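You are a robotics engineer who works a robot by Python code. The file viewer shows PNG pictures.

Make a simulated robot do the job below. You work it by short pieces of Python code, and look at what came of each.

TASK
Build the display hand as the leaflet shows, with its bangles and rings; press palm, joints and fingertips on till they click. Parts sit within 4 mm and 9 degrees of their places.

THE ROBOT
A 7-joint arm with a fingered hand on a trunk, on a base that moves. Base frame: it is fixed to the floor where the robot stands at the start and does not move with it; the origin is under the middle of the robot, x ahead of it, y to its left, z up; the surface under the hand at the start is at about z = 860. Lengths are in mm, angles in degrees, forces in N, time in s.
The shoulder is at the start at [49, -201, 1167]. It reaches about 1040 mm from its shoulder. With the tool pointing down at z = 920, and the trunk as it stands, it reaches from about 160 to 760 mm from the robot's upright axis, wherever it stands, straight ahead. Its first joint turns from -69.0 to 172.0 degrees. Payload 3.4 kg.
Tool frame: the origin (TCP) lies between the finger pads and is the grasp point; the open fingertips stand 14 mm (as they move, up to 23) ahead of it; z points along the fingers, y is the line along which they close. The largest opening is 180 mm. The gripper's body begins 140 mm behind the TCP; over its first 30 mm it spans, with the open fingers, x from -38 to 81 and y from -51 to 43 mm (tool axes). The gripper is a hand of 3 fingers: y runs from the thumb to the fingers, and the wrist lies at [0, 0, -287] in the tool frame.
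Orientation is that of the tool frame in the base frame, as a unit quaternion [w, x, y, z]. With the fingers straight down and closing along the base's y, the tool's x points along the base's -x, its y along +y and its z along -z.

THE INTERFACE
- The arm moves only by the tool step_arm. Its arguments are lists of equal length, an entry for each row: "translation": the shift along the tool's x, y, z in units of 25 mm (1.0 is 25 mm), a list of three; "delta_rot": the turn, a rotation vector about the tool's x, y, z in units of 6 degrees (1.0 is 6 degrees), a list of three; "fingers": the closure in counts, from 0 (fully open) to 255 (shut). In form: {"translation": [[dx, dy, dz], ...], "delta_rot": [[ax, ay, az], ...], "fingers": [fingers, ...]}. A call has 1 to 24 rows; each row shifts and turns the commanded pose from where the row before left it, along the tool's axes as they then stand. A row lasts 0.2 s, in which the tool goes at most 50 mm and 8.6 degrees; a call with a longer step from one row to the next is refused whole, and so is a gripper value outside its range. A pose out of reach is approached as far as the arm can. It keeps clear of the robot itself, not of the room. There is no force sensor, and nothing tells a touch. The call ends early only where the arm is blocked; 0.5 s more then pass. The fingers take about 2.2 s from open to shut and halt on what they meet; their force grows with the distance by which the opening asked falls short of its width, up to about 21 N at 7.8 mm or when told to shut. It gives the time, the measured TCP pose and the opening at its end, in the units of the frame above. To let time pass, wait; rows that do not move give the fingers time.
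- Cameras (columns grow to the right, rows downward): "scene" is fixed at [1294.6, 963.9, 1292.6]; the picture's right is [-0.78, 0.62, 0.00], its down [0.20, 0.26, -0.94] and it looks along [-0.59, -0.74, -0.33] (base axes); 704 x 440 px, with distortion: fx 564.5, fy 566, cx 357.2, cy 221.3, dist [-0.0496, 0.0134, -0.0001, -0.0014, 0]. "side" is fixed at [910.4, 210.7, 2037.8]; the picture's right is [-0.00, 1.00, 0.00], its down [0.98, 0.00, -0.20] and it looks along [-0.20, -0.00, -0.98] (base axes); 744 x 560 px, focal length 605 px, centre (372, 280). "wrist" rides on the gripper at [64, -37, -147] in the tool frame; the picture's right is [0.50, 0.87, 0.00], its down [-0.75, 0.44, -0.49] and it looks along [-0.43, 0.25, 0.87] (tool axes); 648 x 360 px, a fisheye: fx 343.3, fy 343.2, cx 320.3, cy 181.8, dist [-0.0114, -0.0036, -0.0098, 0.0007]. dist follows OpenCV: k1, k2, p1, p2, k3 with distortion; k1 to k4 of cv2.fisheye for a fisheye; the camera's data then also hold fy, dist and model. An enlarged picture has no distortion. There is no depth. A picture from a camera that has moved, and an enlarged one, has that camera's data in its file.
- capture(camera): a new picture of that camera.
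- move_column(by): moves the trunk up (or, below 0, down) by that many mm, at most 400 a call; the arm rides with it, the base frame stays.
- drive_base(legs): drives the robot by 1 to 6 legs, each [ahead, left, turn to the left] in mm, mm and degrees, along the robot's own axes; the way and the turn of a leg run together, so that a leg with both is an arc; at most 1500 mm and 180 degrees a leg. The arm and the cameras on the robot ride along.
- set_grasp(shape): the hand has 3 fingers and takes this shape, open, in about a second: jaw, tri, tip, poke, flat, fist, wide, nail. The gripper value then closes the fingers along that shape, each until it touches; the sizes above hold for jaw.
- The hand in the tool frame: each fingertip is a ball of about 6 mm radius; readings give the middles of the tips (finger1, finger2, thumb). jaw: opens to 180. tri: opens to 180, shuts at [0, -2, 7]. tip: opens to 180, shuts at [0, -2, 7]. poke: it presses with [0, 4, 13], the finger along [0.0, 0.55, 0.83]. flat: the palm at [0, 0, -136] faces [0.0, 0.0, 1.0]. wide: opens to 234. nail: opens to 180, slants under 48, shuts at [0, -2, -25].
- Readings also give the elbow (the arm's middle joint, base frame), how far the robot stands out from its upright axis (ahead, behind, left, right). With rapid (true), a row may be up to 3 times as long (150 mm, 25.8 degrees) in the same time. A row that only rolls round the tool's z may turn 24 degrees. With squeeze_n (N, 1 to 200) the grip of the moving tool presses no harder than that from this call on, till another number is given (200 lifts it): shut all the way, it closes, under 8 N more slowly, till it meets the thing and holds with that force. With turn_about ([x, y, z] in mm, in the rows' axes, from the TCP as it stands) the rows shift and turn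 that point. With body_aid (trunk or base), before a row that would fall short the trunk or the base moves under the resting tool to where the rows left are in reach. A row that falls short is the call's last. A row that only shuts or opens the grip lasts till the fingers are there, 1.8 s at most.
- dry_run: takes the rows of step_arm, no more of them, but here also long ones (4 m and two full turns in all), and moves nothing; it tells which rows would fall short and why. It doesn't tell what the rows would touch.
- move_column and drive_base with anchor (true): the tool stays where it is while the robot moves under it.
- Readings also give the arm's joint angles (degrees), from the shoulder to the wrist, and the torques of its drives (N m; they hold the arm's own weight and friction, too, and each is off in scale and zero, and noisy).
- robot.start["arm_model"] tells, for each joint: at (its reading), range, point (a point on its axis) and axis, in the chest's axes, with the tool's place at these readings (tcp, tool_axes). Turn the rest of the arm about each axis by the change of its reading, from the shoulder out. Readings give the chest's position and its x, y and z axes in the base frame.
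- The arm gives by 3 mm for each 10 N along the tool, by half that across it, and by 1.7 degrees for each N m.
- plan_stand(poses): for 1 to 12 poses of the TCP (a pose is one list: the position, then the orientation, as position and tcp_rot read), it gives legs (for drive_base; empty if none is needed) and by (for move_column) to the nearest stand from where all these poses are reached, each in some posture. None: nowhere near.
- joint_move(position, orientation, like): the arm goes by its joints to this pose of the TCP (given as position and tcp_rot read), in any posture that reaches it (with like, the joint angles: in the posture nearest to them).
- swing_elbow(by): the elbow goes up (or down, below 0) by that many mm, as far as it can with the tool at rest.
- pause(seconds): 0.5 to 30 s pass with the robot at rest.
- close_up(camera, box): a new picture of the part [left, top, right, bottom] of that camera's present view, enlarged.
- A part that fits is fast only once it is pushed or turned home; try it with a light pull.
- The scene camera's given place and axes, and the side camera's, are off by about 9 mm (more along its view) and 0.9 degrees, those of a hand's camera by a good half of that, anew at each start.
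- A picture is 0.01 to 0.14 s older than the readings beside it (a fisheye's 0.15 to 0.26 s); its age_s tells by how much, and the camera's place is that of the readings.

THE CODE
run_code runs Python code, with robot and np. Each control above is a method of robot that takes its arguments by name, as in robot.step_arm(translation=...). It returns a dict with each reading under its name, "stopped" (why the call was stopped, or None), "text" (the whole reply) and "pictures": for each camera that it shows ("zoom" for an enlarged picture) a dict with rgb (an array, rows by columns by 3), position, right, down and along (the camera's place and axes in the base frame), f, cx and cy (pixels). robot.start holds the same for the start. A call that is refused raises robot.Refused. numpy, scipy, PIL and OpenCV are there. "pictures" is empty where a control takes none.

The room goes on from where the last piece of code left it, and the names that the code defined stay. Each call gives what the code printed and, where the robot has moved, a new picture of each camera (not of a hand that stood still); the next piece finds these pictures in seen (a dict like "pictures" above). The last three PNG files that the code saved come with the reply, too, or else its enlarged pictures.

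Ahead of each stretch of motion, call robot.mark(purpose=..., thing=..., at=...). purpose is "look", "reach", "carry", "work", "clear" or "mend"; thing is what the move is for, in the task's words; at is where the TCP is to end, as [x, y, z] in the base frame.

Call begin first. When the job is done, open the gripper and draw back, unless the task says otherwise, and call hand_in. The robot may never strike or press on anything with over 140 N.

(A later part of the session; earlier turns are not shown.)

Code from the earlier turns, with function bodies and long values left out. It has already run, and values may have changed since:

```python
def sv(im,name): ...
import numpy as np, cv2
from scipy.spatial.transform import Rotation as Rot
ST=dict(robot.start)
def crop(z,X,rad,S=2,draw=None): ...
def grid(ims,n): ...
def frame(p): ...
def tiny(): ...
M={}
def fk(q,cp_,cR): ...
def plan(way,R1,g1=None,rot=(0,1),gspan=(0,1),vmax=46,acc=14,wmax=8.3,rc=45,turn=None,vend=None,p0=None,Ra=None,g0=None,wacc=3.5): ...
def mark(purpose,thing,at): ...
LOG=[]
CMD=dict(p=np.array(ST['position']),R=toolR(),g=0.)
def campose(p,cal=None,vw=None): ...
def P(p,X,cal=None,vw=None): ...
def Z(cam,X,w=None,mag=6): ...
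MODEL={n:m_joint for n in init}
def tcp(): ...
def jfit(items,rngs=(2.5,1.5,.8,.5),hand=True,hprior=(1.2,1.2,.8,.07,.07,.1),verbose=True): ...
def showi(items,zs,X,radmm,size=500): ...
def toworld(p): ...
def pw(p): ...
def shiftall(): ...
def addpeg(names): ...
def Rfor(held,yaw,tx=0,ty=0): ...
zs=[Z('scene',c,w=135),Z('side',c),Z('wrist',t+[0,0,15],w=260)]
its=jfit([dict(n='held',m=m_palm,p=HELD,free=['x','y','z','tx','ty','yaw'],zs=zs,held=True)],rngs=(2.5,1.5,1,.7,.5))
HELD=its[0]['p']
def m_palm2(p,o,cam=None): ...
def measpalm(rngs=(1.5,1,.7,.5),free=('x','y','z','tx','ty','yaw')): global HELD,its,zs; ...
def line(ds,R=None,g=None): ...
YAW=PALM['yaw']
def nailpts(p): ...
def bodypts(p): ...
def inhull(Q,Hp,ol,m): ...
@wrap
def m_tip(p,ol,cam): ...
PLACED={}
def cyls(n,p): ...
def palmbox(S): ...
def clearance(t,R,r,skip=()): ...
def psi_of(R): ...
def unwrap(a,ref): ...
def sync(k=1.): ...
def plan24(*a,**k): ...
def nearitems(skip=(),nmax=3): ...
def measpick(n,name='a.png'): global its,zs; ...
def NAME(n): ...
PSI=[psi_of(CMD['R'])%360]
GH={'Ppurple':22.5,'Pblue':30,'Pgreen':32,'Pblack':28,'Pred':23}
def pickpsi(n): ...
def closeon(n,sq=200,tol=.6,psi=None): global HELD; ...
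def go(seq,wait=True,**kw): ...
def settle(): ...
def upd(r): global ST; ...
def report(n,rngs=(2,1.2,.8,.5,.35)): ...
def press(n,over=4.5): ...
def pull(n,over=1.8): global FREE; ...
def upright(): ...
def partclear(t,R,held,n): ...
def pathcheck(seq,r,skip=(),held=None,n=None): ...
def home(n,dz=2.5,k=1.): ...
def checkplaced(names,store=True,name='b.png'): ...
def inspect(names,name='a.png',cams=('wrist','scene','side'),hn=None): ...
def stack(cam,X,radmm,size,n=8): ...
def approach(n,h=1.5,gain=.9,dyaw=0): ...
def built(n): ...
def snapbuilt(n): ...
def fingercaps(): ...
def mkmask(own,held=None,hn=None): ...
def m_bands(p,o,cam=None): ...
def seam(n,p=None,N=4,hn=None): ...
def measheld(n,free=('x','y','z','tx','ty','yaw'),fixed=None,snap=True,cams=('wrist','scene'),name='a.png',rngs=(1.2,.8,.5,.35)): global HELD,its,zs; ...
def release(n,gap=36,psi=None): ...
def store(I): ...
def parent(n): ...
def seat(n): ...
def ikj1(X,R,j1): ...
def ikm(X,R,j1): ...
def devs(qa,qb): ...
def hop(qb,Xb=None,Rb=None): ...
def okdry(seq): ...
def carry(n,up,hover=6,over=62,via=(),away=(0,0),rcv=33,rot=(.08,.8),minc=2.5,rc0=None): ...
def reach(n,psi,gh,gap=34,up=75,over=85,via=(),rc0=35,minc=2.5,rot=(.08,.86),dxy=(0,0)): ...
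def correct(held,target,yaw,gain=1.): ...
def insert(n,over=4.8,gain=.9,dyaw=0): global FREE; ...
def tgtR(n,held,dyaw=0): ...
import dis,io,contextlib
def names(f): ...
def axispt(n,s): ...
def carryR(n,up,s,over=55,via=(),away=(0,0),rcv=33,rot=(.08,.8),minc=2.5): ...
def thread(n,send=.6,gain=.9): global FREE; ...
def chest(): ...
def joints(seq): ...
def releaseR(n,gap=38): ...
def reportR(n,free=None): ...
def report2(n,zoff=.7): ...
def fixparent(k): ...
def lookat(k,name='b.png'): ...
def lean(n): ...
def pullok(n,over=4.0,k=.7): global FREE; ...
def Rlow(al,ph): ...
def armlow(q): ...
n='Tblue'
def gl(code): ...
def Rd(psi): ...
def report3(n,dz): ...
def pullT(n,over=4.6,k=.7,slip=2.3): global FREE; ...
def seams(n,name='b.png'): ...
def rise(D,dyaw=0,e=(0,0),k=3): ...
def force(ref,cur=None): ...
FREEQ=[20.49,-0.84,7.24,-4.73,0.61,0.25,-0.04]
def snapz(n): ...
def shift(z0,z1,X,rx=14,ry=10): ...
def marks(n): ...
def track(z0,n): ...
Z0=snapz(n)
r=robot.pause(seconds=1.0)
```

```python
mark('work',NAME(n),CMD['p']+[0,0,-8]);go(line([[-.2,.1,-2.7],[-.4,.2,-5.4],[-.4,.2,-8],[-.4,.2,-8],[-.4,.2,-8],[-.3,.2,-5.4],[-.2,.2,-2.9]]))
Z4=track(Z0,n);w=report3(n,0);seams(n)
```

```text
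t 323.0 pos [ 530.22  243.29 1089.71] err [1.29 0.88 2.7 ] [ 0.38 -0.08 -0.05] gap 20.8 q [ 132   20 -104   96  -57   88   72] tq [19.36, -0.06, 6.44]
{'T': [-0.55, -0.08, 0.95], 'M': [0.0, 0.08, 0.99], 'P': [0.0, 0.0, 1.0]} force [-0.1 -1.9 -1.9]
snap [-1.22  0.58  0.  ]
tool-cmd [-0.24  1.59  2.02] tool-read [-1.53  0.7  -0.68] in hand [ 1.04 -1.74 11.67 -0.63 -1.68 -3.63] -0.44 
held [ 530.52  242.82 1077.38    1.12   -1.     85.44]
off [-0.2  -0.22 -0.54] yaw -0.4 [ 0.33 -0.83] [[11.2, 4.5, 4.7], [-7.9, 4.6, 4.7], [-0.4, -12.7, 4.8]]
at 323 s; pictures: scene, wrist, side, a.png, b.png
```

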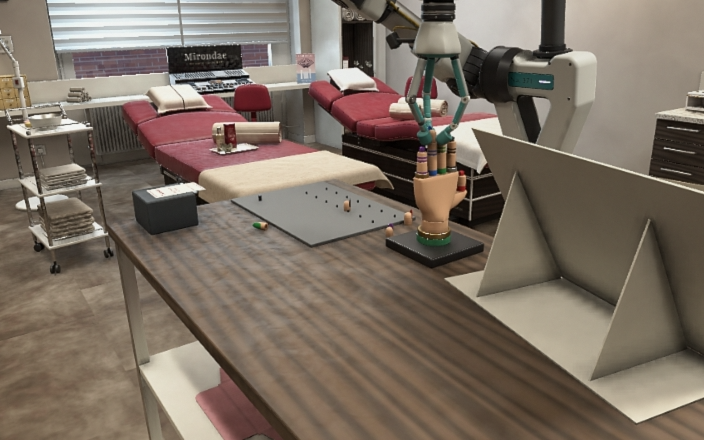

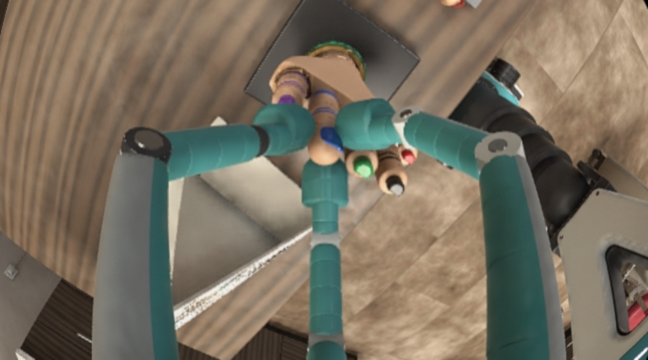

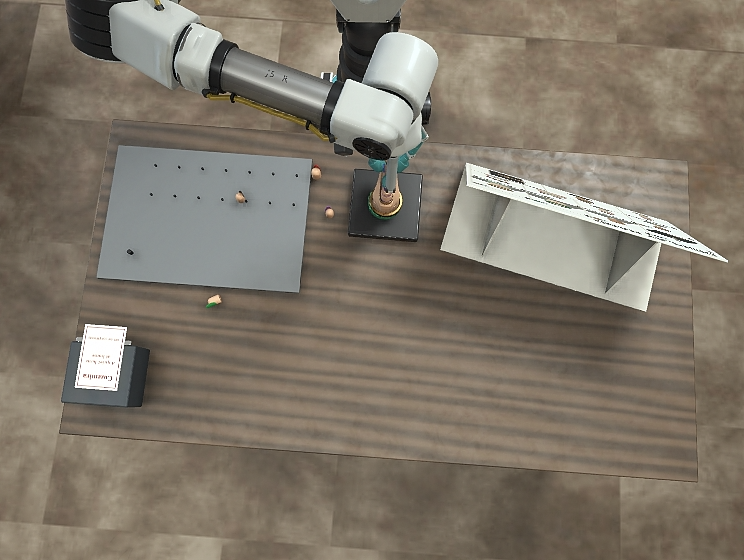

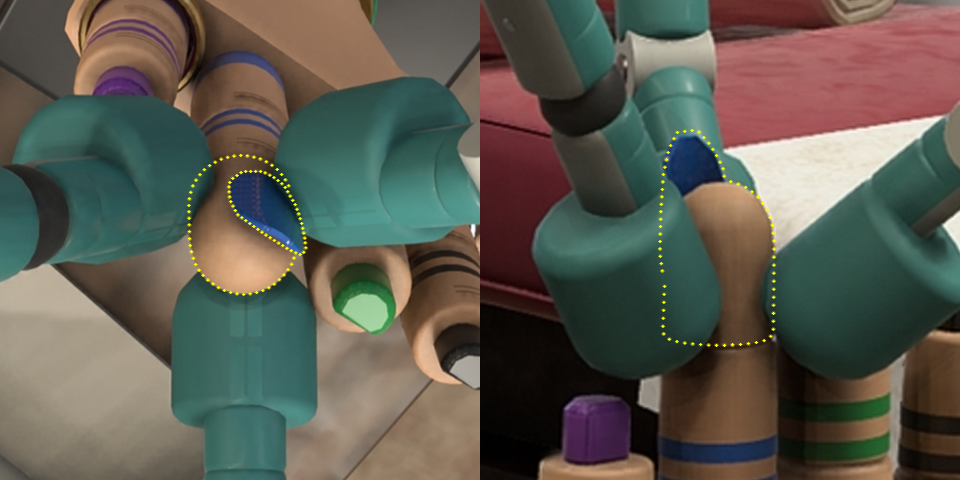

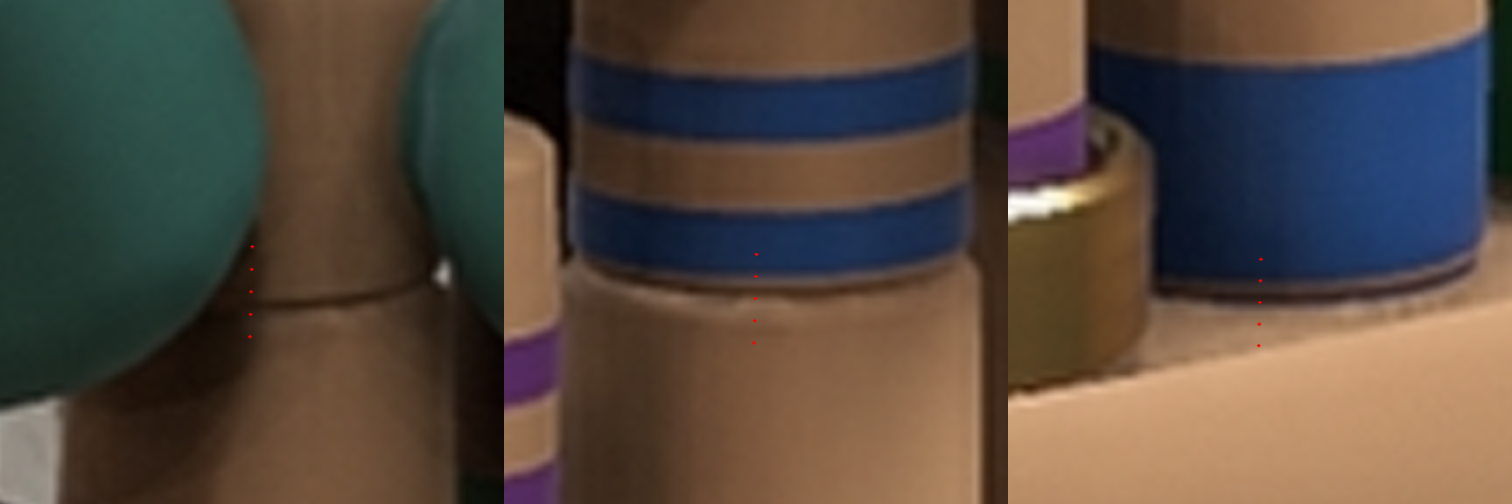

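```python
z=seen['side'];zs_=Z('side',np.array([536,165,875.]));sv(crop(zs_,np.array([536,165,875.]),200,2,draw=[(np.array([[x,y,880] for x in (520,540,560) for y in (160,170,180)]),(255,0,0))]),'c.png')
FREE=2.0
release(n,gap=33);PLACED[n].update(z=1077.0);PLACED['Mblue'].update(z=1053.65)
n='Tpurple'
for k_ in ['r0','r1','dh','xn','k','Rn','w','f0','f1','f3','f4','f5','f6']: M[n][k_]=M['Tblue'][k_]
M[n].update(h0=M[n]['h']-15.6,h1=M[n]['h']+6)
reach(n,pickpsi(n),GH[n]-.5,gap=32,up=62,over=130,rc0=28,dxy=(0.5,-.5),via=[np.array([534,165,1135.])])
measpick(n)
```

```text
t 324.9 pos [ 530.14  242.06 1090.14] err [-0.26  0.6   1.11] [ 0.33 -0.06 -0.04] gap 33.4 q [ 132   20 -104   96  -57   88   71] tq [20.43, -1.03, 7.19]
rows 16
path clearance {'Mgreen': (6.4, 4.7), 'Mblue': (8.8, 9.6), 'Mpurple': (9.2, 5.4), 'Tblue': (6.9, 8.7), 'Tpurple': (7.1, 8.9)} (99, None)
t 329.1 pos [536.84 132.82 879.32] err [0.13 1.42 3.07] [ 0.17  0.23 -0.07] gap 32.4 q [ 123   32 -125  112  -74   65  129] tq [20.64, -3.45, 7.52]
snap [ 0.04 -1.14  0.  ]
tool [536.92 131.93 878.7 ] -cmd [0.2  0.53 2.45] [ 0.17  0.23 -0.08] -read [ 0.08 -0.89 -0.62  0.    0.   -0.01]
  Tpurple {} ['wr 89/100 0.09']
  Tred {} ['wr 36/76 0.18']
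  Tpurple {'yaw': 27.19} ['wr 93/99 0.08']
part in tool [ 0.59  0.23 18.46] tips [[18.8, 10.6, 7.3], [-20.2, 11.2, 6.6], [-0.1, -22.6, 7.7]]
at 329 s; pictures: scene, wrist, side, c.png, a.png
```

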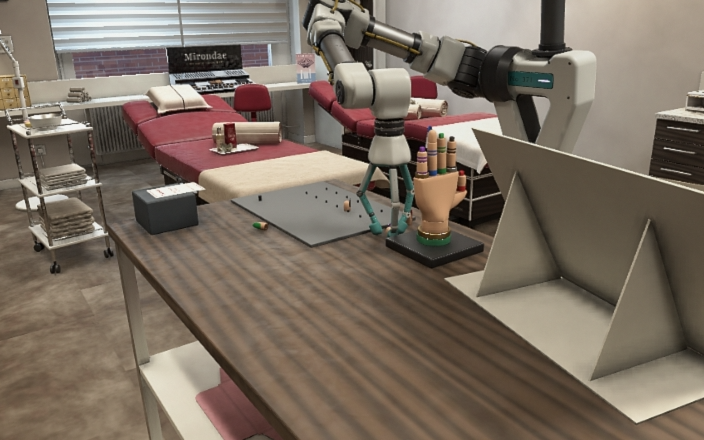

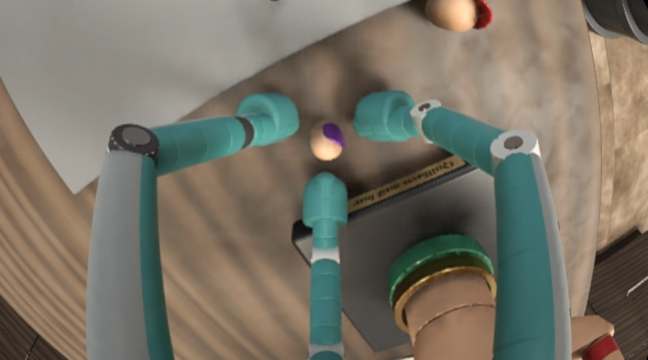

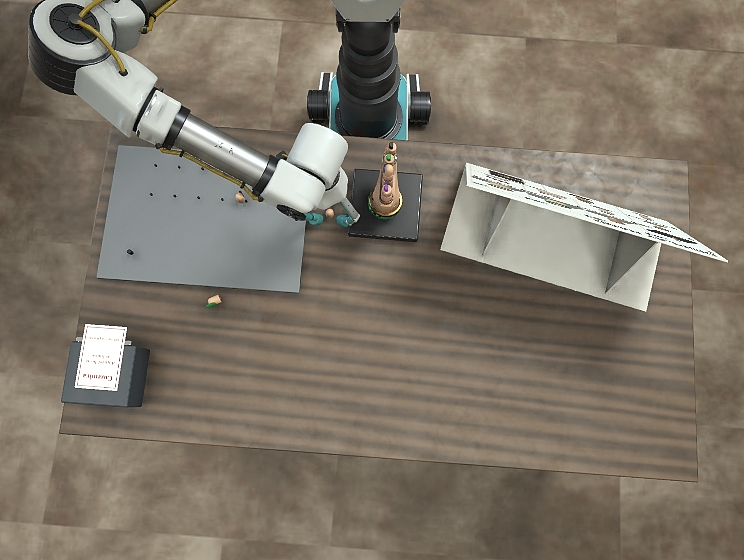

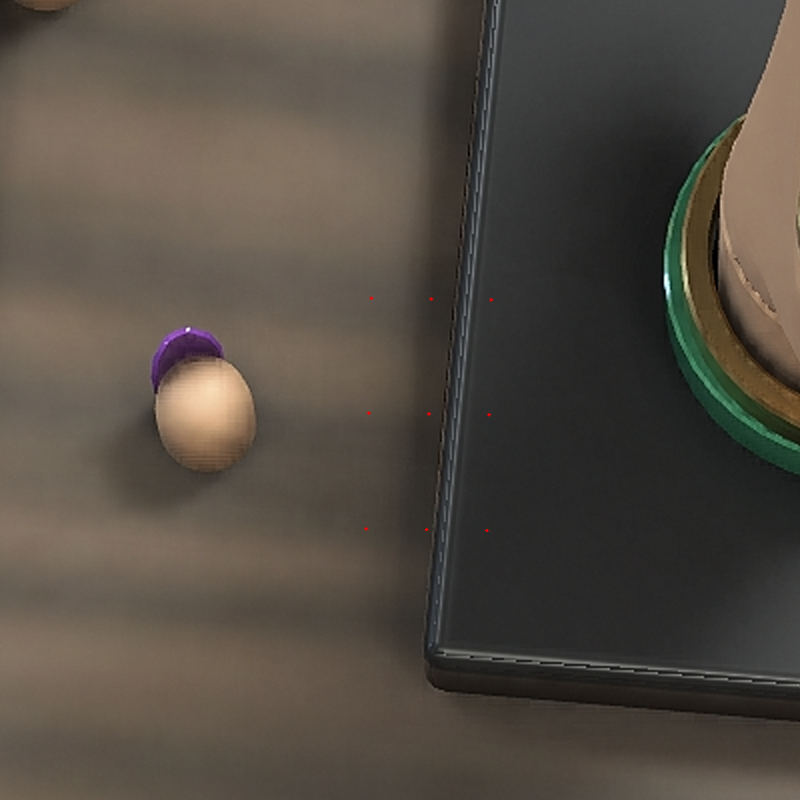

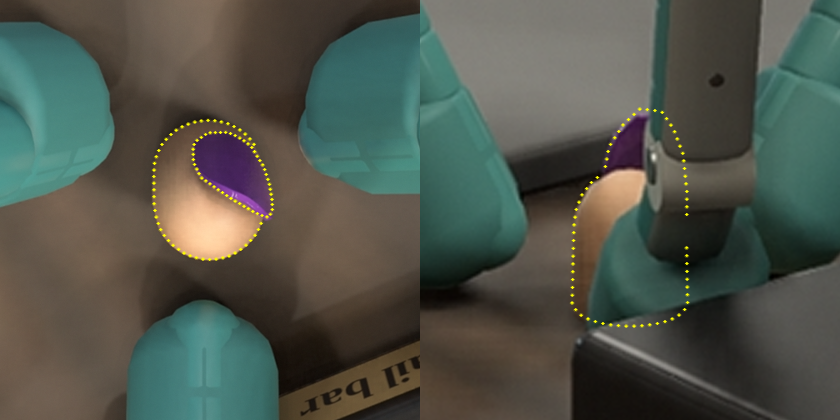

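```python
M[n]['h1']=M[n]['h']+5.4
GH[n]=9.4
closeon(n,sq=11)
w=measheld(n,free=('x','y','tx','ty','yaw'),cams=('wrist','side'),fixed=lambda zs:nearitems([n],1))
I=inspect(['Tblue'],name='b.png',cams=('scene','side'));store(I)
```

```text
shift [-0.6  -0.02 -2.05]
t 331.3 pos [536.4  132.53 876.52] err [0.28 1.15 2.33] [ 0.28  0.25 -0.15] gap 19.0 q [ 123   32 -125  112  -74   65  129] tq [20.74, -2.91, 7.26]
[[9.5, 5.8, 5.6], [-9.9, 6.0, 6.7], [0.1, -12.2, 4.7]]
snapheld [-1.31  0.56  0.  ]
tool-cmd [0.4  1.29 2.23] tool-read [ 0.12  0.13 -0.1 ] in hand [-0.86  0.38 16.4  -1.6   0.96 -3.98] -0.07 
held [537.01 133.49 860.02  -1.86   0.12  23.22]
  Tblue {'x': 530.01, 'y': 243.27, 'z': 1077.35, 'tx': 1.03, 'ty': 0.15, 'yaw': 87.15} ['sc 54/73 0.11', 'si 72/78 0.08']
Tblue off [-0.71  0.23  0.12]
at 331 s; pictures: scene, wrist, side, a.png, b.png
```

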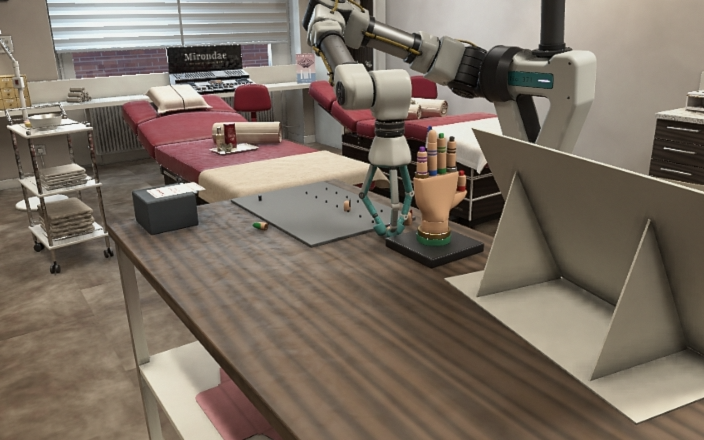

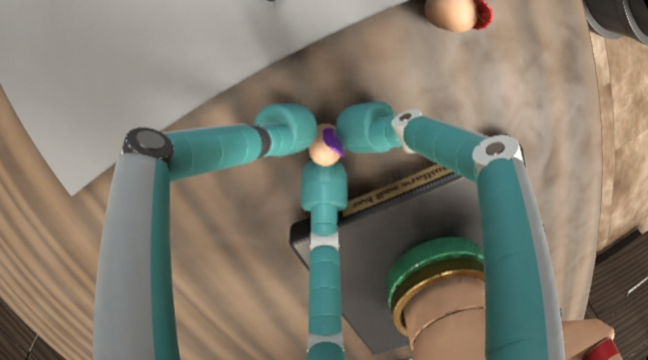

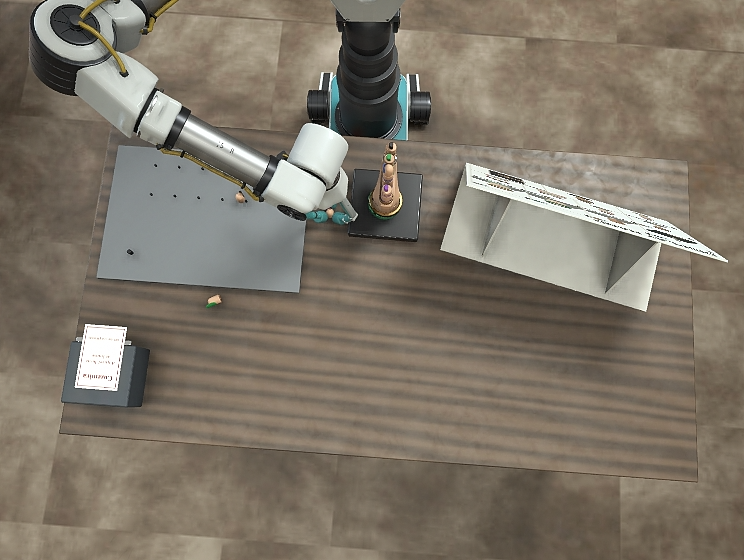

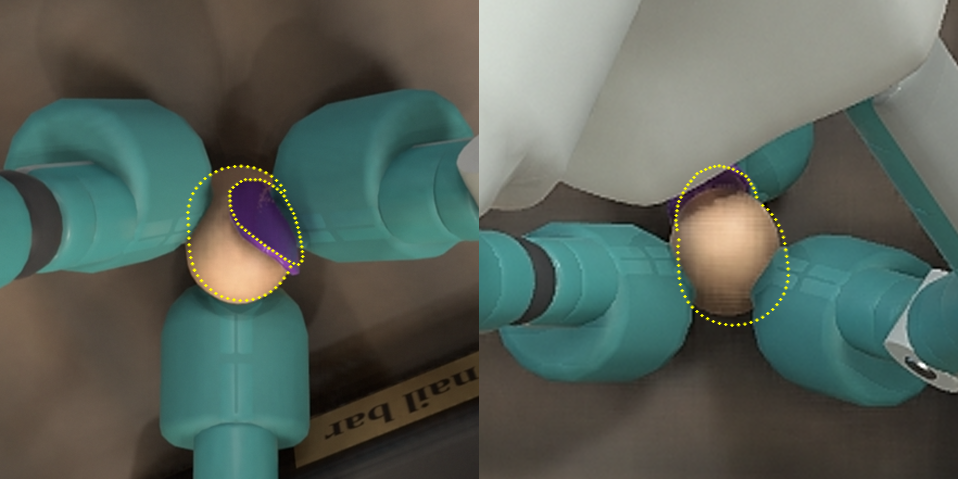

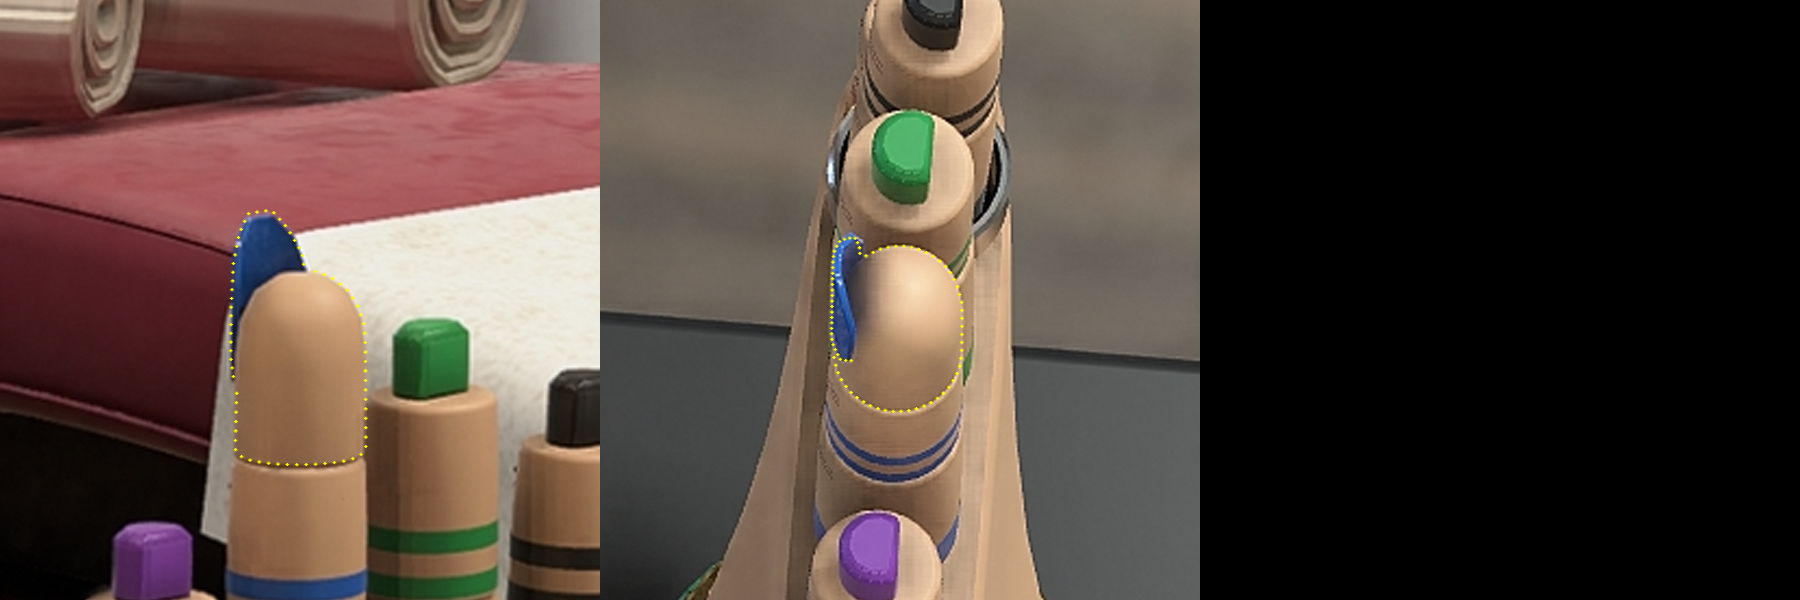

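```python
HELD.update(x=0,y=-.2,tx=0,ty=0,yaw=-8,z=15.8,ws=0)
w=measheld(n,cams=('wrist','side','scene'),fixed=lambda zs:nearitems([n],1),rngs=(2,1.5,1,.7,.5,.35),snap=False)
sv(grid(showi(its,zs,frame(w)[0]+[0,0,12],24,560),3),'a.png')
```

```text
tool-cmd [0.11 1.32 2.24] tool-read [-0.18  0.17 -0.09] in hand [-0.07  0.05 14.12 -0.07  0.86 -5.02] 0.09 
held [536.2  132.85 862.32  -0.46   0.73  22.17]
at 331 s; pictures: a.png
```

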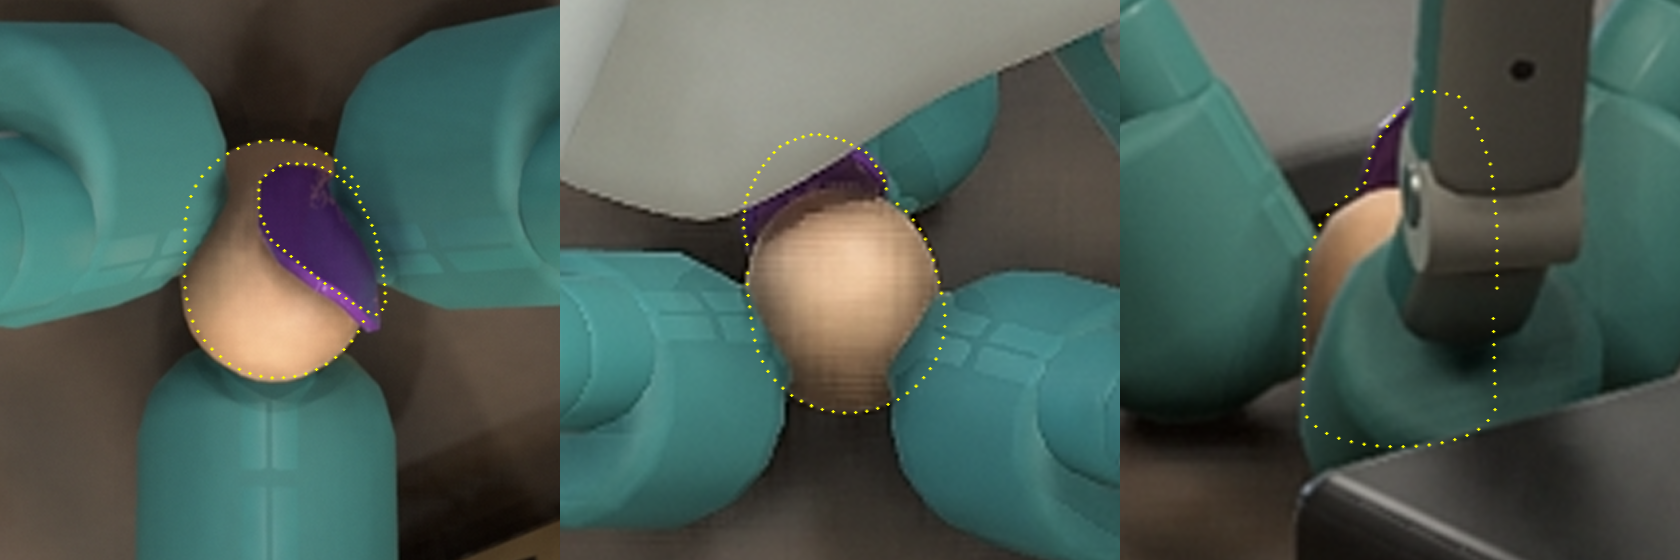

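```python
def nailmask(rgb,col):
    h=cv2.cvtColor(rgb,cv2.COLOR_RGB2HSV).astype(int);H,S_,V=h[...,0],h[...,1],h[...,2]
    return {'purple':(H>125)&(H<165)&(S_>70),'green':(H>45)&(H<78)&(S_>110),'red':((H<5)|(H>170))&(S_>130),'blue':(H>100)&(H<125)&(S_>100),'black':(V<60)&(S_<90)}[col]
def multi(n,zz,yaws=(-5,-10,-15,-20),z0=None,tilts_=((0,0),),free=('x','y','z','tx','ty','yaw')):
    out=[]
    for y_ in yaws:
      for tx,ty in tilts_:
        h=dict(HELD,yaw=y_,tx=tx,ty=ty,ws=0,z=z0 or HELD['z']);buf=io.StringIO()
        with contextlib.redirect_stdout(buf):
            I=jfit([dict(n='held',m=MODEL[n],p=h,free=list(free),zs=zz,held=True,mask=mkmask(n),prior=dict(z=2,tx=6,ty=6))],rngs=(1.5,1,.7,.5,.3),hand=False)
        s=buf.getvalue().strip();import re;sc=sum(int(a) for a in re.findall(r' (\d+)/',s));print(y_,tx,ty,sc,s[4:]);out.append((sc,I))
    return max(out,key=lambda a:a[0])[1]
zz=list(zs);I=multi(n,zz,z0=15.5,tilts_=((0,0),(3,0),(0,3),(-3,0),(0,-3)),yaws=(-7,-14,-21))
w=toworld(I[0]['p']);print(pw(w));sv(grid(showi(I,zz,frame(w)[0]+[0,0,12],24,560),3),'a.png')
```

```text
-7 0 0 60  {'x': -0.07, 'y': -0.01, 'z': 14.01, 'tx': -0.15, 'ty': 0.8, 'yaw': -5.36} ['wr 45/99 0.07', 'si 10/73 0.03', 'sc 5/72 0.16']
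-7 3 0 59  {'x': -0.07, 'y': 0.03, 'z': 14.04, 'tx': -0.0, 'ty': 0.81, 'yaw': -5.38} ['wr 44/99 0.07', 'si 10/73 0.03', 'sc 5/72 0.26']
-7 0 3 66  {'x': 0.09, 'y': 0.06, 'z': 14.21, 'tx': 0.29, 'ty': 3.59, 'yaw': -7.4} ['wr 52/99 0.07', 'si 9/73 0.04', 'sc 5/72 0.35']
-7 -3 0 59  {'x': -0.07, 'y': -0.03, 'z': 14.0, 'tx': -0.29, 'ty': 0.82, 'yaw': -5.31} ['wr 44/99 0.08', 'si 10/73 0.03', 'sc 5/72 0.17']
-7 0 -3 55  {'x': -0.06, 'y': 0.01, 'z': 14.04, 'tx': -0.26, 'ty': 0.76, 'yaw': -4.93} ['wr 40/99 0.06', 'si 10/73 0.03', 'sc 5/72 0.36']
-14 0 0 63  {'x': 0.08, 'y': 0.05, 'z': 14.18, 'tx': 0.23, 'ty': 3.4, 'yaw': -7.16} ['wr 49/99 0.08', 'si 9/73 0.03', 'sc 5/72 0.36']
-14 3 0 58  {'x': -0.07, 'y': 0.03, 'z': 14.05, 'tx': -0.01, 'ty': 0.81, 'yaw': -5.33} ['wr 43/99 0.07', 'si 10/73 0.03', 'sc 5/72 0.27']
-14 0 3 65  {'x': 0.09, 'y': 0.05, 'z': 14.19, 'tx': 0.21, 'ty': 3.6, 'yaw': -7.38} ['wr 51/99 0.07', 'si 9/73 0.04', 'sc 5/72 0.36']
-14 -3 0 59  {'x': -0.07, 'y': -0.02, 'z': 14.01, 'tx': -0.27, 'ty': 0.83, 'yaw': -5.29} ['wr 44/99 0.08', 'si 10/73 0.03', 'sc 5/72 0.29']
-14 0 -3 59  {'x': -0.06, 'y': -0.01, 'z': 13.98, 'tx': -0.06, 'ty': 0.85, 'yaw': -5.53} ['wr 44/99 0.07', 'si 10/73 0.03', 'sc 5/71 0.11']
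-21 0 0 60  {'x': -0.08, 'y': -0.01, 'z': 14.01, 'tx': -0.13, 'ty': 0.8, 'yaw': -5.45} ['wr 45/99 0.08', 'si 10/73 0.04', 'sc 5/72 0.16']
-21 3 0 63  {'x': 0.08, 'y': 0.06, 'z': 14.19, 'tx': 0.34, 'ty': 3.39, 'yaw': -7.21} ['wr 49/99 0.08', 'si 9/73 0.04', 'sc 5/72 0.35']
-21 0 3 65  {'x': 0.09, 'y': 0.05, 'z': 14.19, 'tx': 0.23, 'ty': 3.6, 'yaw': -7.43} ['wr 51/99 0.07', 'si 9/73 0.04', 'sc 5/72 0.37']
-21 -3 0 58  {'x': -0.07, 'y': -0.03, 'z': 14.0, 'tx': -0.27, 'ty': 0.81, 'yaw': -5.36} ['wr 43/99 0.07', 'si 10/73 0.03', 'sc 5/72 0.17']
-21 0 -3 60  {'x': -0.08, 'y': -0.01, 'z': 14.01, 'tx': -0.14, 'ty': 0.78, 'yaw': -5.4} ['wr 45/99 0.07', 'si 10/73 0.04', 'sc 5/72 0.15']
[536.06 132.77 862.23  -1.38   3.33  19.79]
at 331 s; pictures: a.png
```

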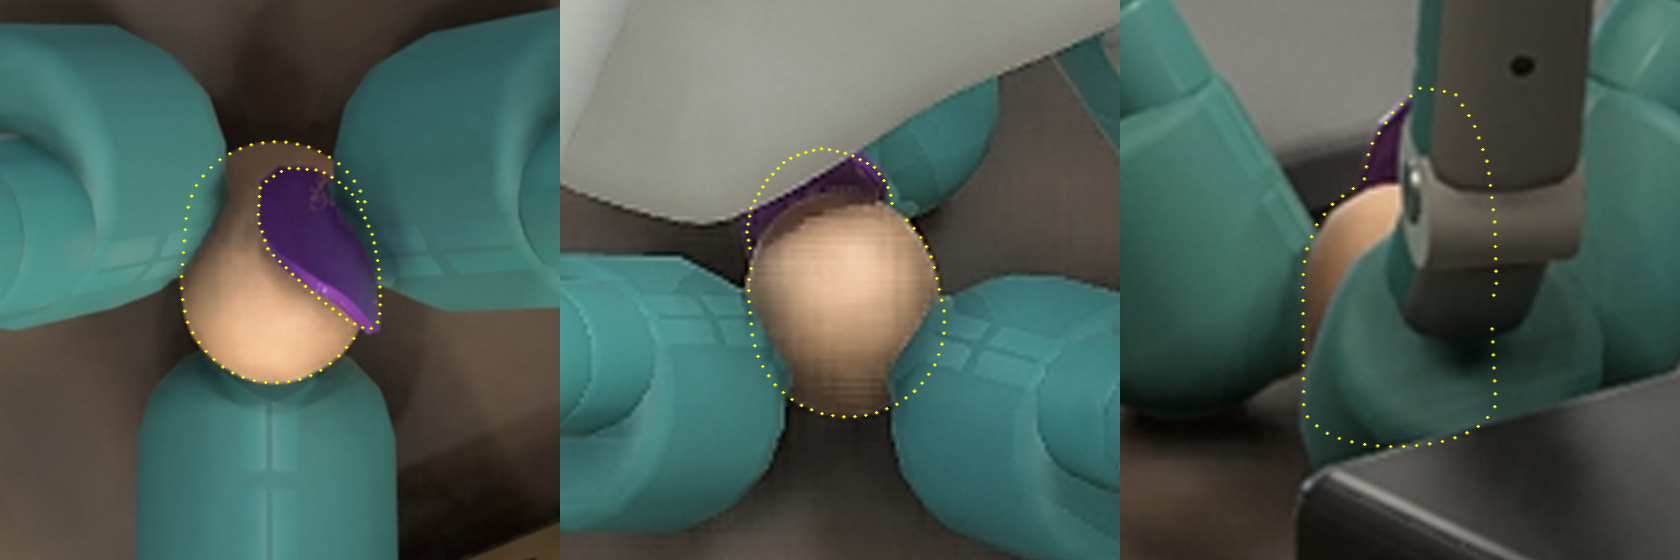

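```python
HELD=dict(I[0]['p'],z=14.8)
w=carry(n,130,hover=6,over=50,via=[np.array([552,175,1135.])],away=(2.,-1.8))
```

```text
rows 17 psi 95
path clearance {'Tblue': (4.3, -0.5), 'Mblue': (6.8, 1.1), 'Mpurple': (9.4, 7.5)} (6.0, 'Mpurple')
t 335.6 pos [ 557.44  239.07 1094.02] err [1.5  0.62 2.3 ] [ 0.35  0.07 -0.04] gap 19.2 q [ 130   23 -104   93  -57   86   61] tq [20.96, -1.27, 7.6]
snap [-1.19  0.46  0.  ]
snapheld [ 0.24 -0.03 -0.02]
tool-cmd [0.31 0.93 2.32] tool-read [-1.19  0.31  0.02] in hand [ 0.58 -0.28 13.64 -0.93  2.81 -4.99] -0.03 
held [ 556.48  239.74 1080.39    1.14   -1.06   88.15]
off [ 2.67 -1.32 18.46] yaw 2.32 [[9.5, 5.8, 5.6], [-9.5, 5.2, 5.2], [0.1, -12.2, 4.7]]
at 336 s; pictures: scene, wrist, side, a.png
```

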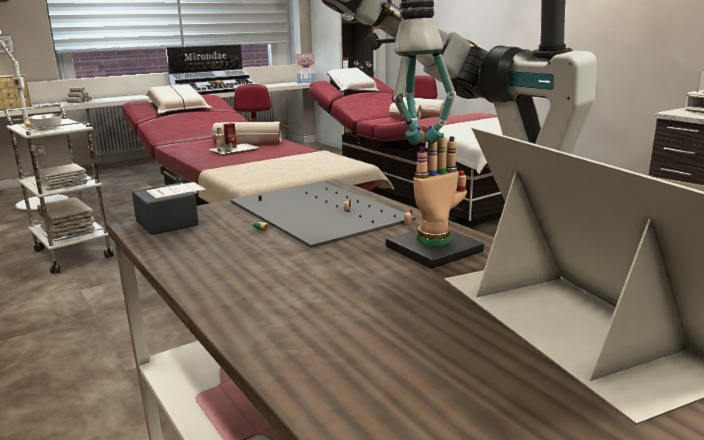

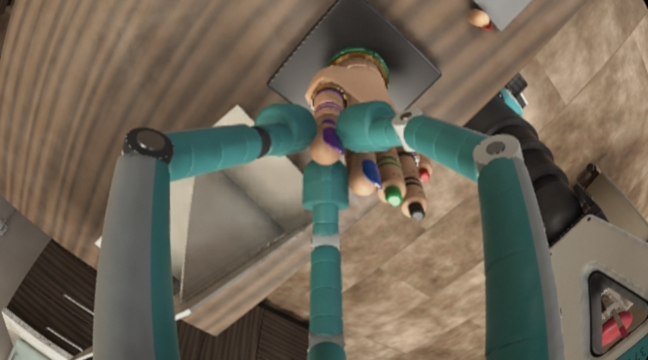

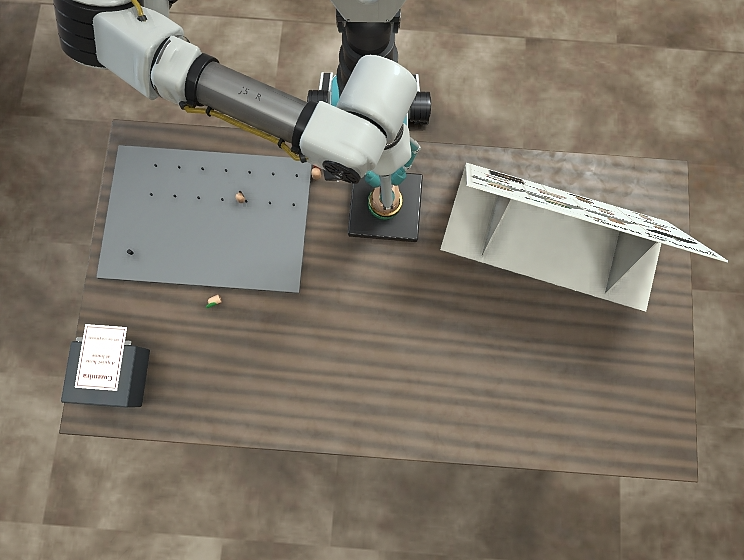

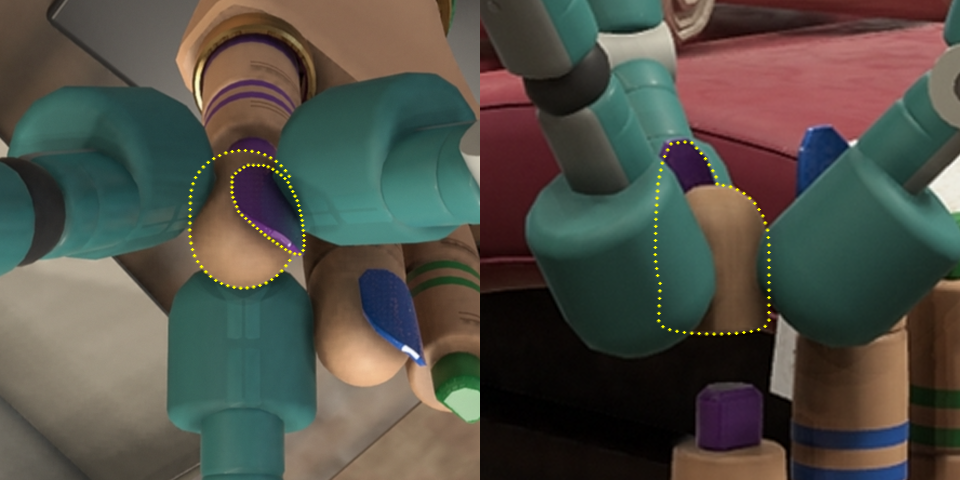

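```python
FREEQ=list(ST['joint torques'])
X,R=correct(HELD,seat(n),YAW+1);t,Rn=tcp();print(clearance(t+X-CMD['p'],R,12.3,[n]))
def insertT(n,over=9.,gain=.9,dyaw=0):
    global FREE
    FREE=tcp()[0][2]-CMD['p'][2]
    w=toworld(HELD);e=seat(n)-frame(w)[0];X,R=correct(HELD,seat(n)+[0,0,9+2.2],YAW+dyaw);X=X-(1-gain)*np.array([e[0],e[1],0]);g=CMD['g']
    seq=plan([X],R,acc=3.5);seq.append((X-[0,0,.8],R,g));D=11.2+over
    seq+=[(X-[0,0,z],R,g) for z in [2.2,4.2]+list(np.linspace(4.2,D,int(np.ceil((D-4.2)/2.8))+1)[1:])]
    mark('work',NAME(n),X-[0,0,D]);go(seq);PSI[0]=unwrap(psi_of(R),PSI[0])
    w=report3(n,-2.2);print('force',force(FREEQ),'gives',round(tcp()[0][2]-CMD['p'][2]-FREE,2),[(k,seam(k,PLACED[k],2)) for k in ['P'+n[1:],'M'+n[1:]] if k in PLACED]);seams(n);return w
w=insertT(n,over=9,gain=.88,dyaw=1)
```

```text
{'Ppurple': (11.6, 9.7), 'Pblue': (8.9, 4.1), 'Mblue': (3.1, -1.3), 'Mpurple': (1.1, 0.3), 'Tblue': (4.7, 1.9)}
t 338.8 pos [ 554.94  240.38 1072.02] err [1.1  0.49 7.75] [0.39 0.18 0.06] gap 18.5 q [ 128   22 -105   94  -58   85   62] tq [15.4, -2.87, 2.62]
snap [-0.45  1.    0.  ]
tool-cmd [0.29 1.59 7.19] tool-read [-0.81  1.1  -0.56] in hand [ 1.18 -0.37 10.18 -3.34  2.75 -6.79] -0.03 
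held [ 554.32  240.81 1061.23    0.2    -2.34   85.05]
off [ 0.5  -0.24 -0.71] yaw -0.79 [ 0.01 -0.99] [[9.9, 6.9, 6.3], [-9.6, 5.8, 4.9], [0.0, -11.0, 5.1]]
force [ -0.2  -0.7 -13.7] gives 4.86 [('Ppurple', array([0.75, 0.67])), ('Mpurple', array([0.83, 0.8 ]))]
at 339 s; pictures: scene, wrist, side, a.png, b.png
```

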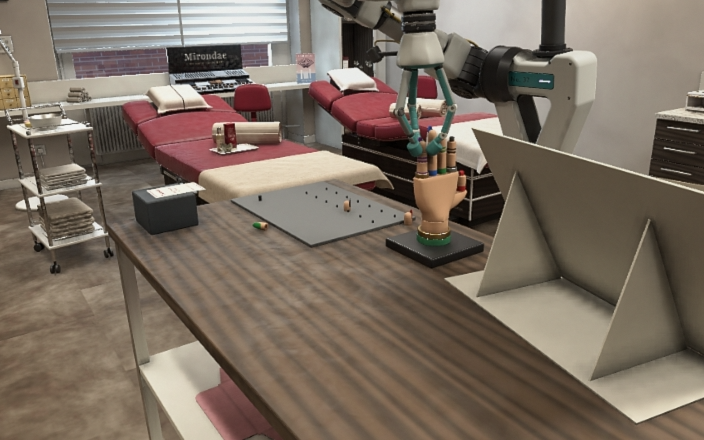

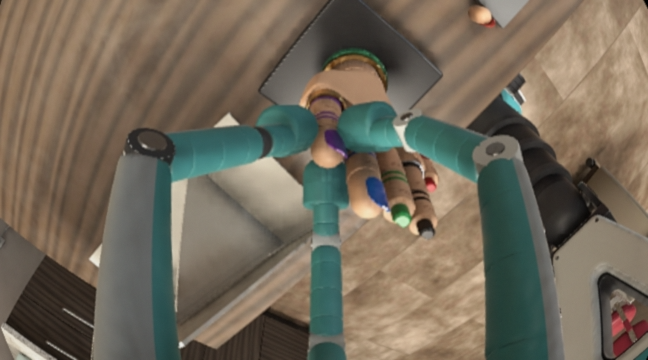

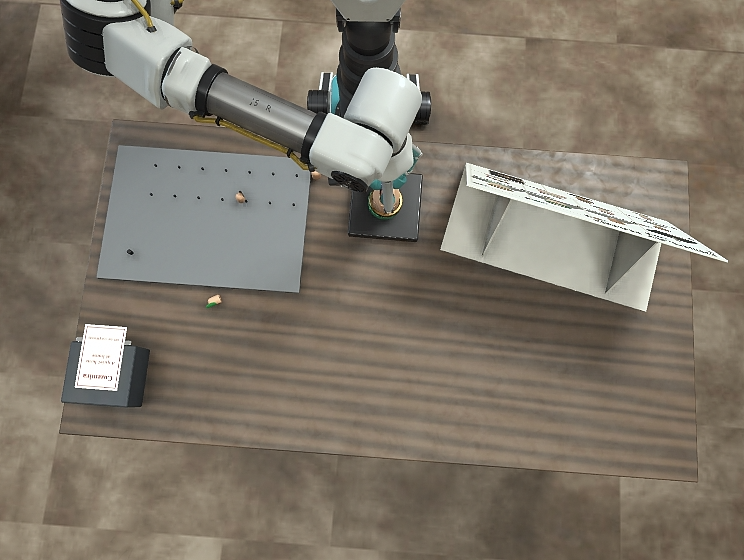

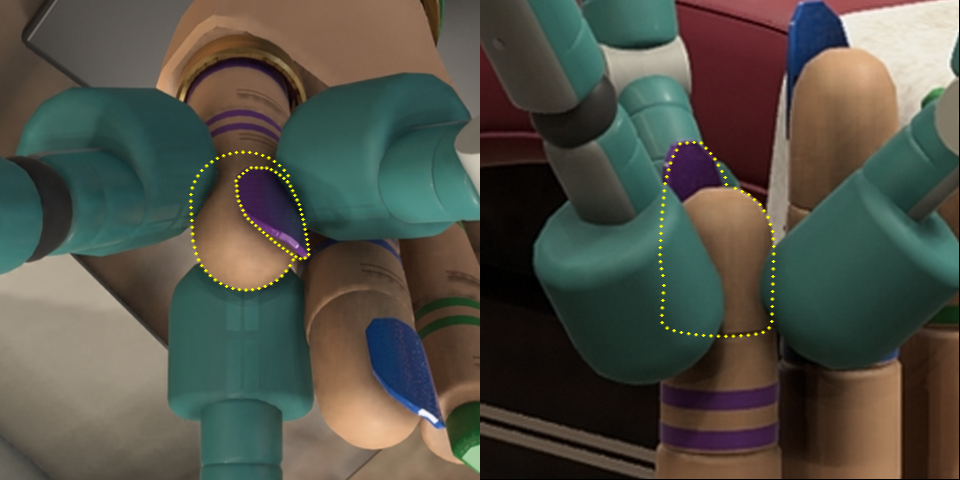

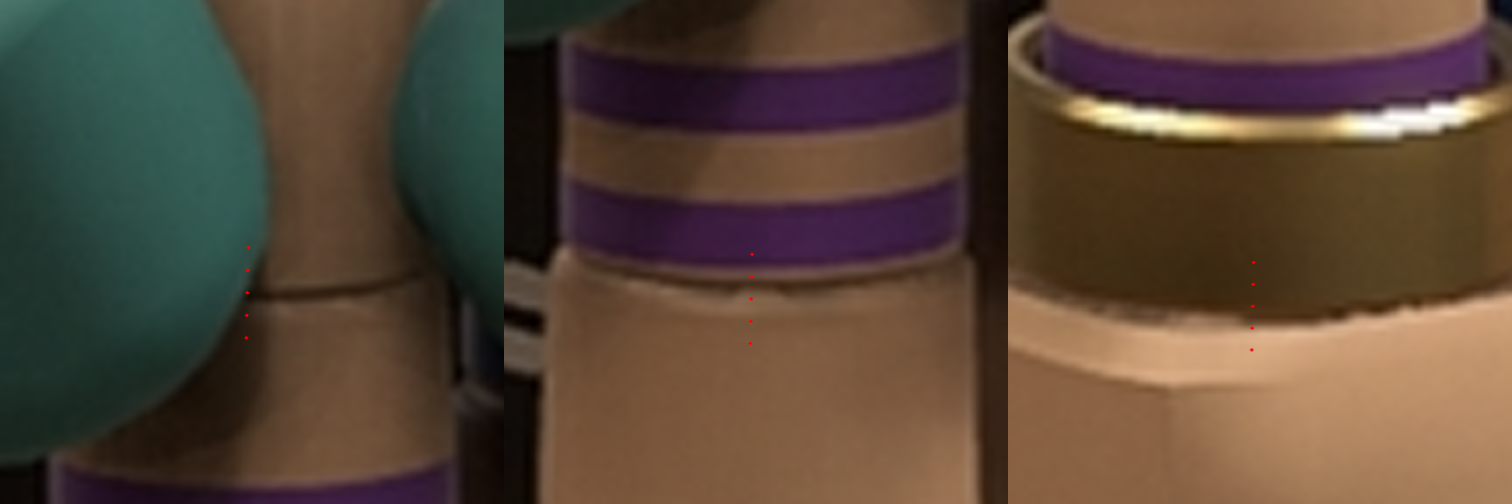

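```python
Z0=snapz(n);rise(4.86+3.2,e=(0,.3));Z1=track(Z0,n);w=report3(n,1.4);seams(n)
```

```text
t 340.2 pos [ 554.    240.96 1074.16] err [0.16 0.77 1.83] [0.18 0.11 0.2 ] gap 18.8 q [ 129   22 -105   94  -57   85   63] tq [21.8, -0.84, 7.56]
{'T': [0.16, 0.33, 0.89], 'M': [-0.78, 0.16, 0.99], 'P': [0.23, 0.0, 0.99]} force [-1.5 -1.4  1.4]
snap [0.55 0.34 0.  ]
tool-cmd [0.4  1.15 1.39] tool-read [ 0.25  0.38 -0.45] in hand [ 1.04 -0.19 12.23 -3.54  1.97 -6.44] -0.01 
held [ 554.19  240.86 1061.44    0.78   -2.53   85.47]
off [ 0.38 -0.2  -0.49] yaw -0.37 [-0.22 -1.01] [[9.9, 6.9, 6.3], [-9.6, 5.8, 4.9], [0.0, -11.0, 5.1]]
at 340 s; pictures: scene, wrist, side, a.png, b.png
```

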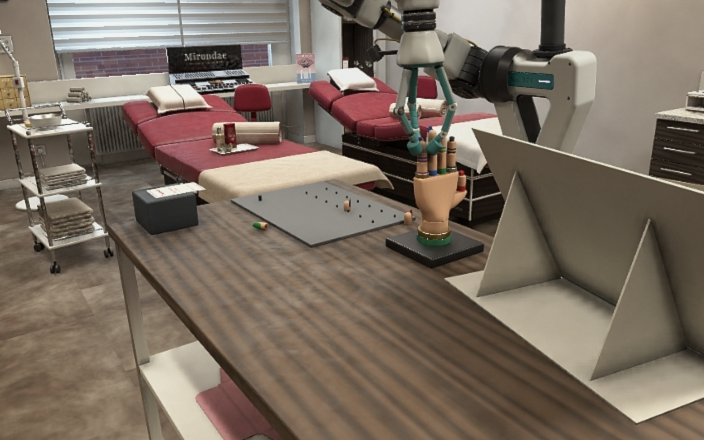

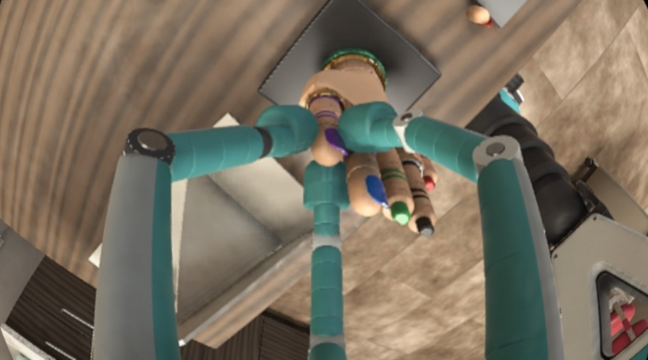

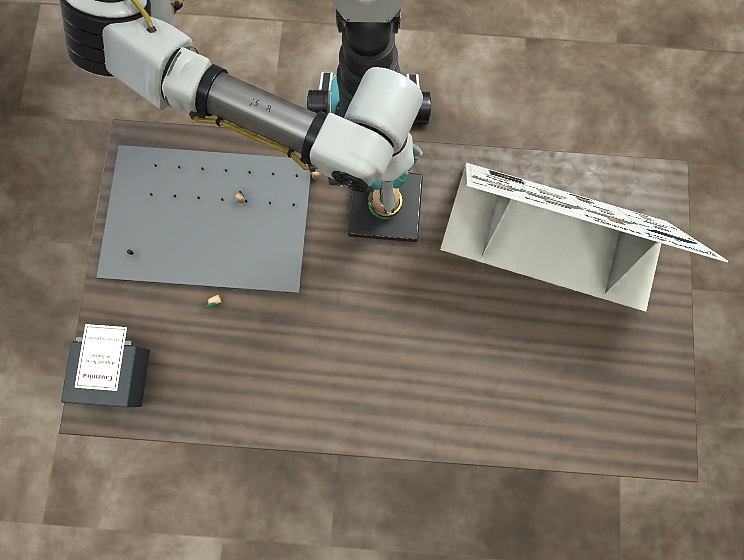

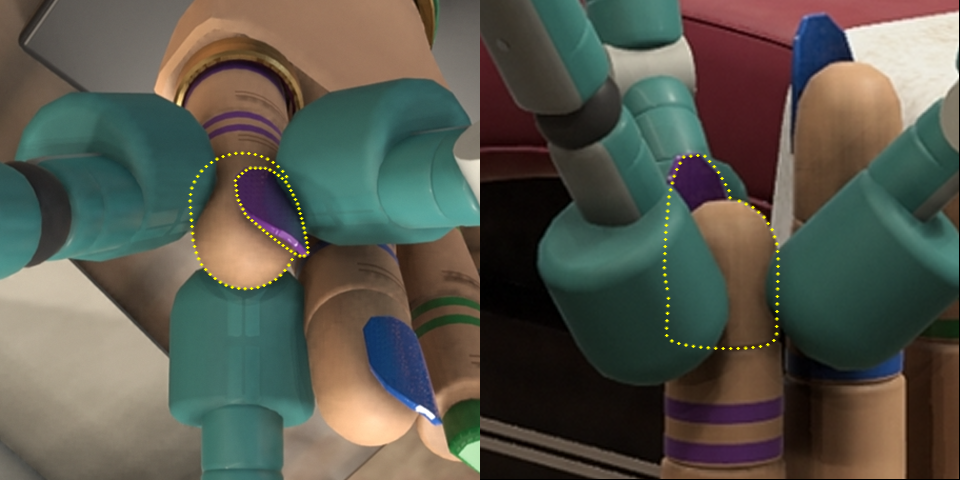

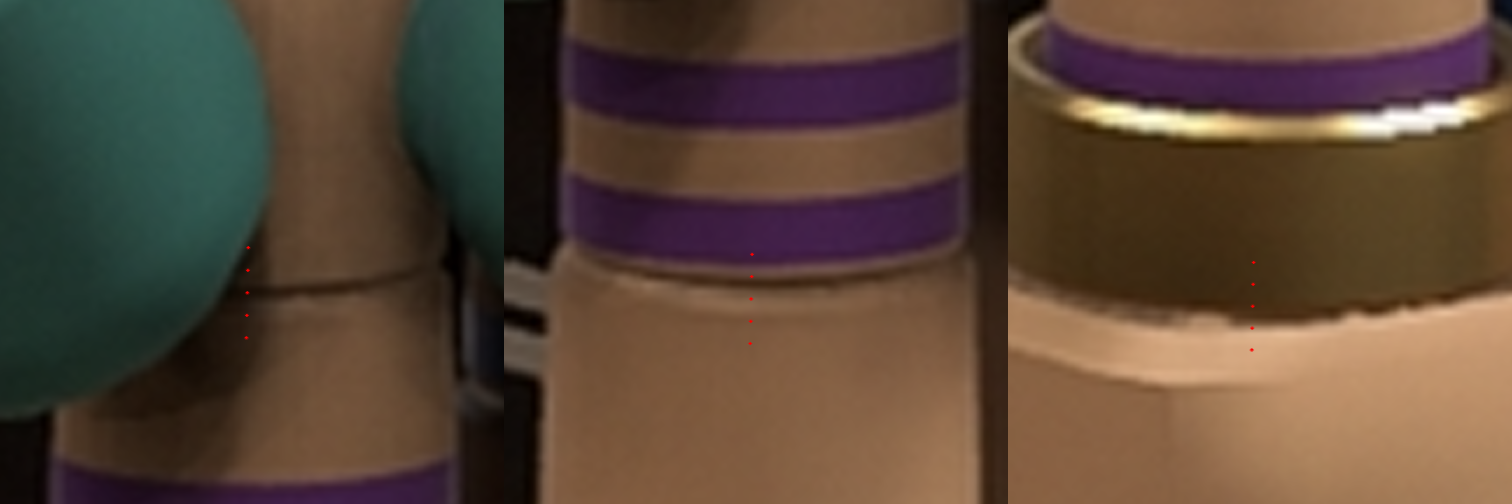

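```python
rise(1.0,k=1);Z2=track(Z0,n);print(ST['position'][2]-CMD['p'][2]);seams(n)
```

```text
t 341.2 pos [ 555.05  242.42 1074.51] err [1.21 2.23 1.18] [0.2 0.2 0. ] gap 18.8 q [ 129   22 -105   93  -57   85   63] tq [22.14, -1.07, 8.59]
{'T': [0.94, 0.24, 0.81], 'M': [-0.54, -0.08, 0.99], 'P': [0.31, 0.0, 1.0]} force [-0.4  0.4  2.6]
0.6734294660648175
at 341 s; pictures: scene, wrist, side, b.png
```

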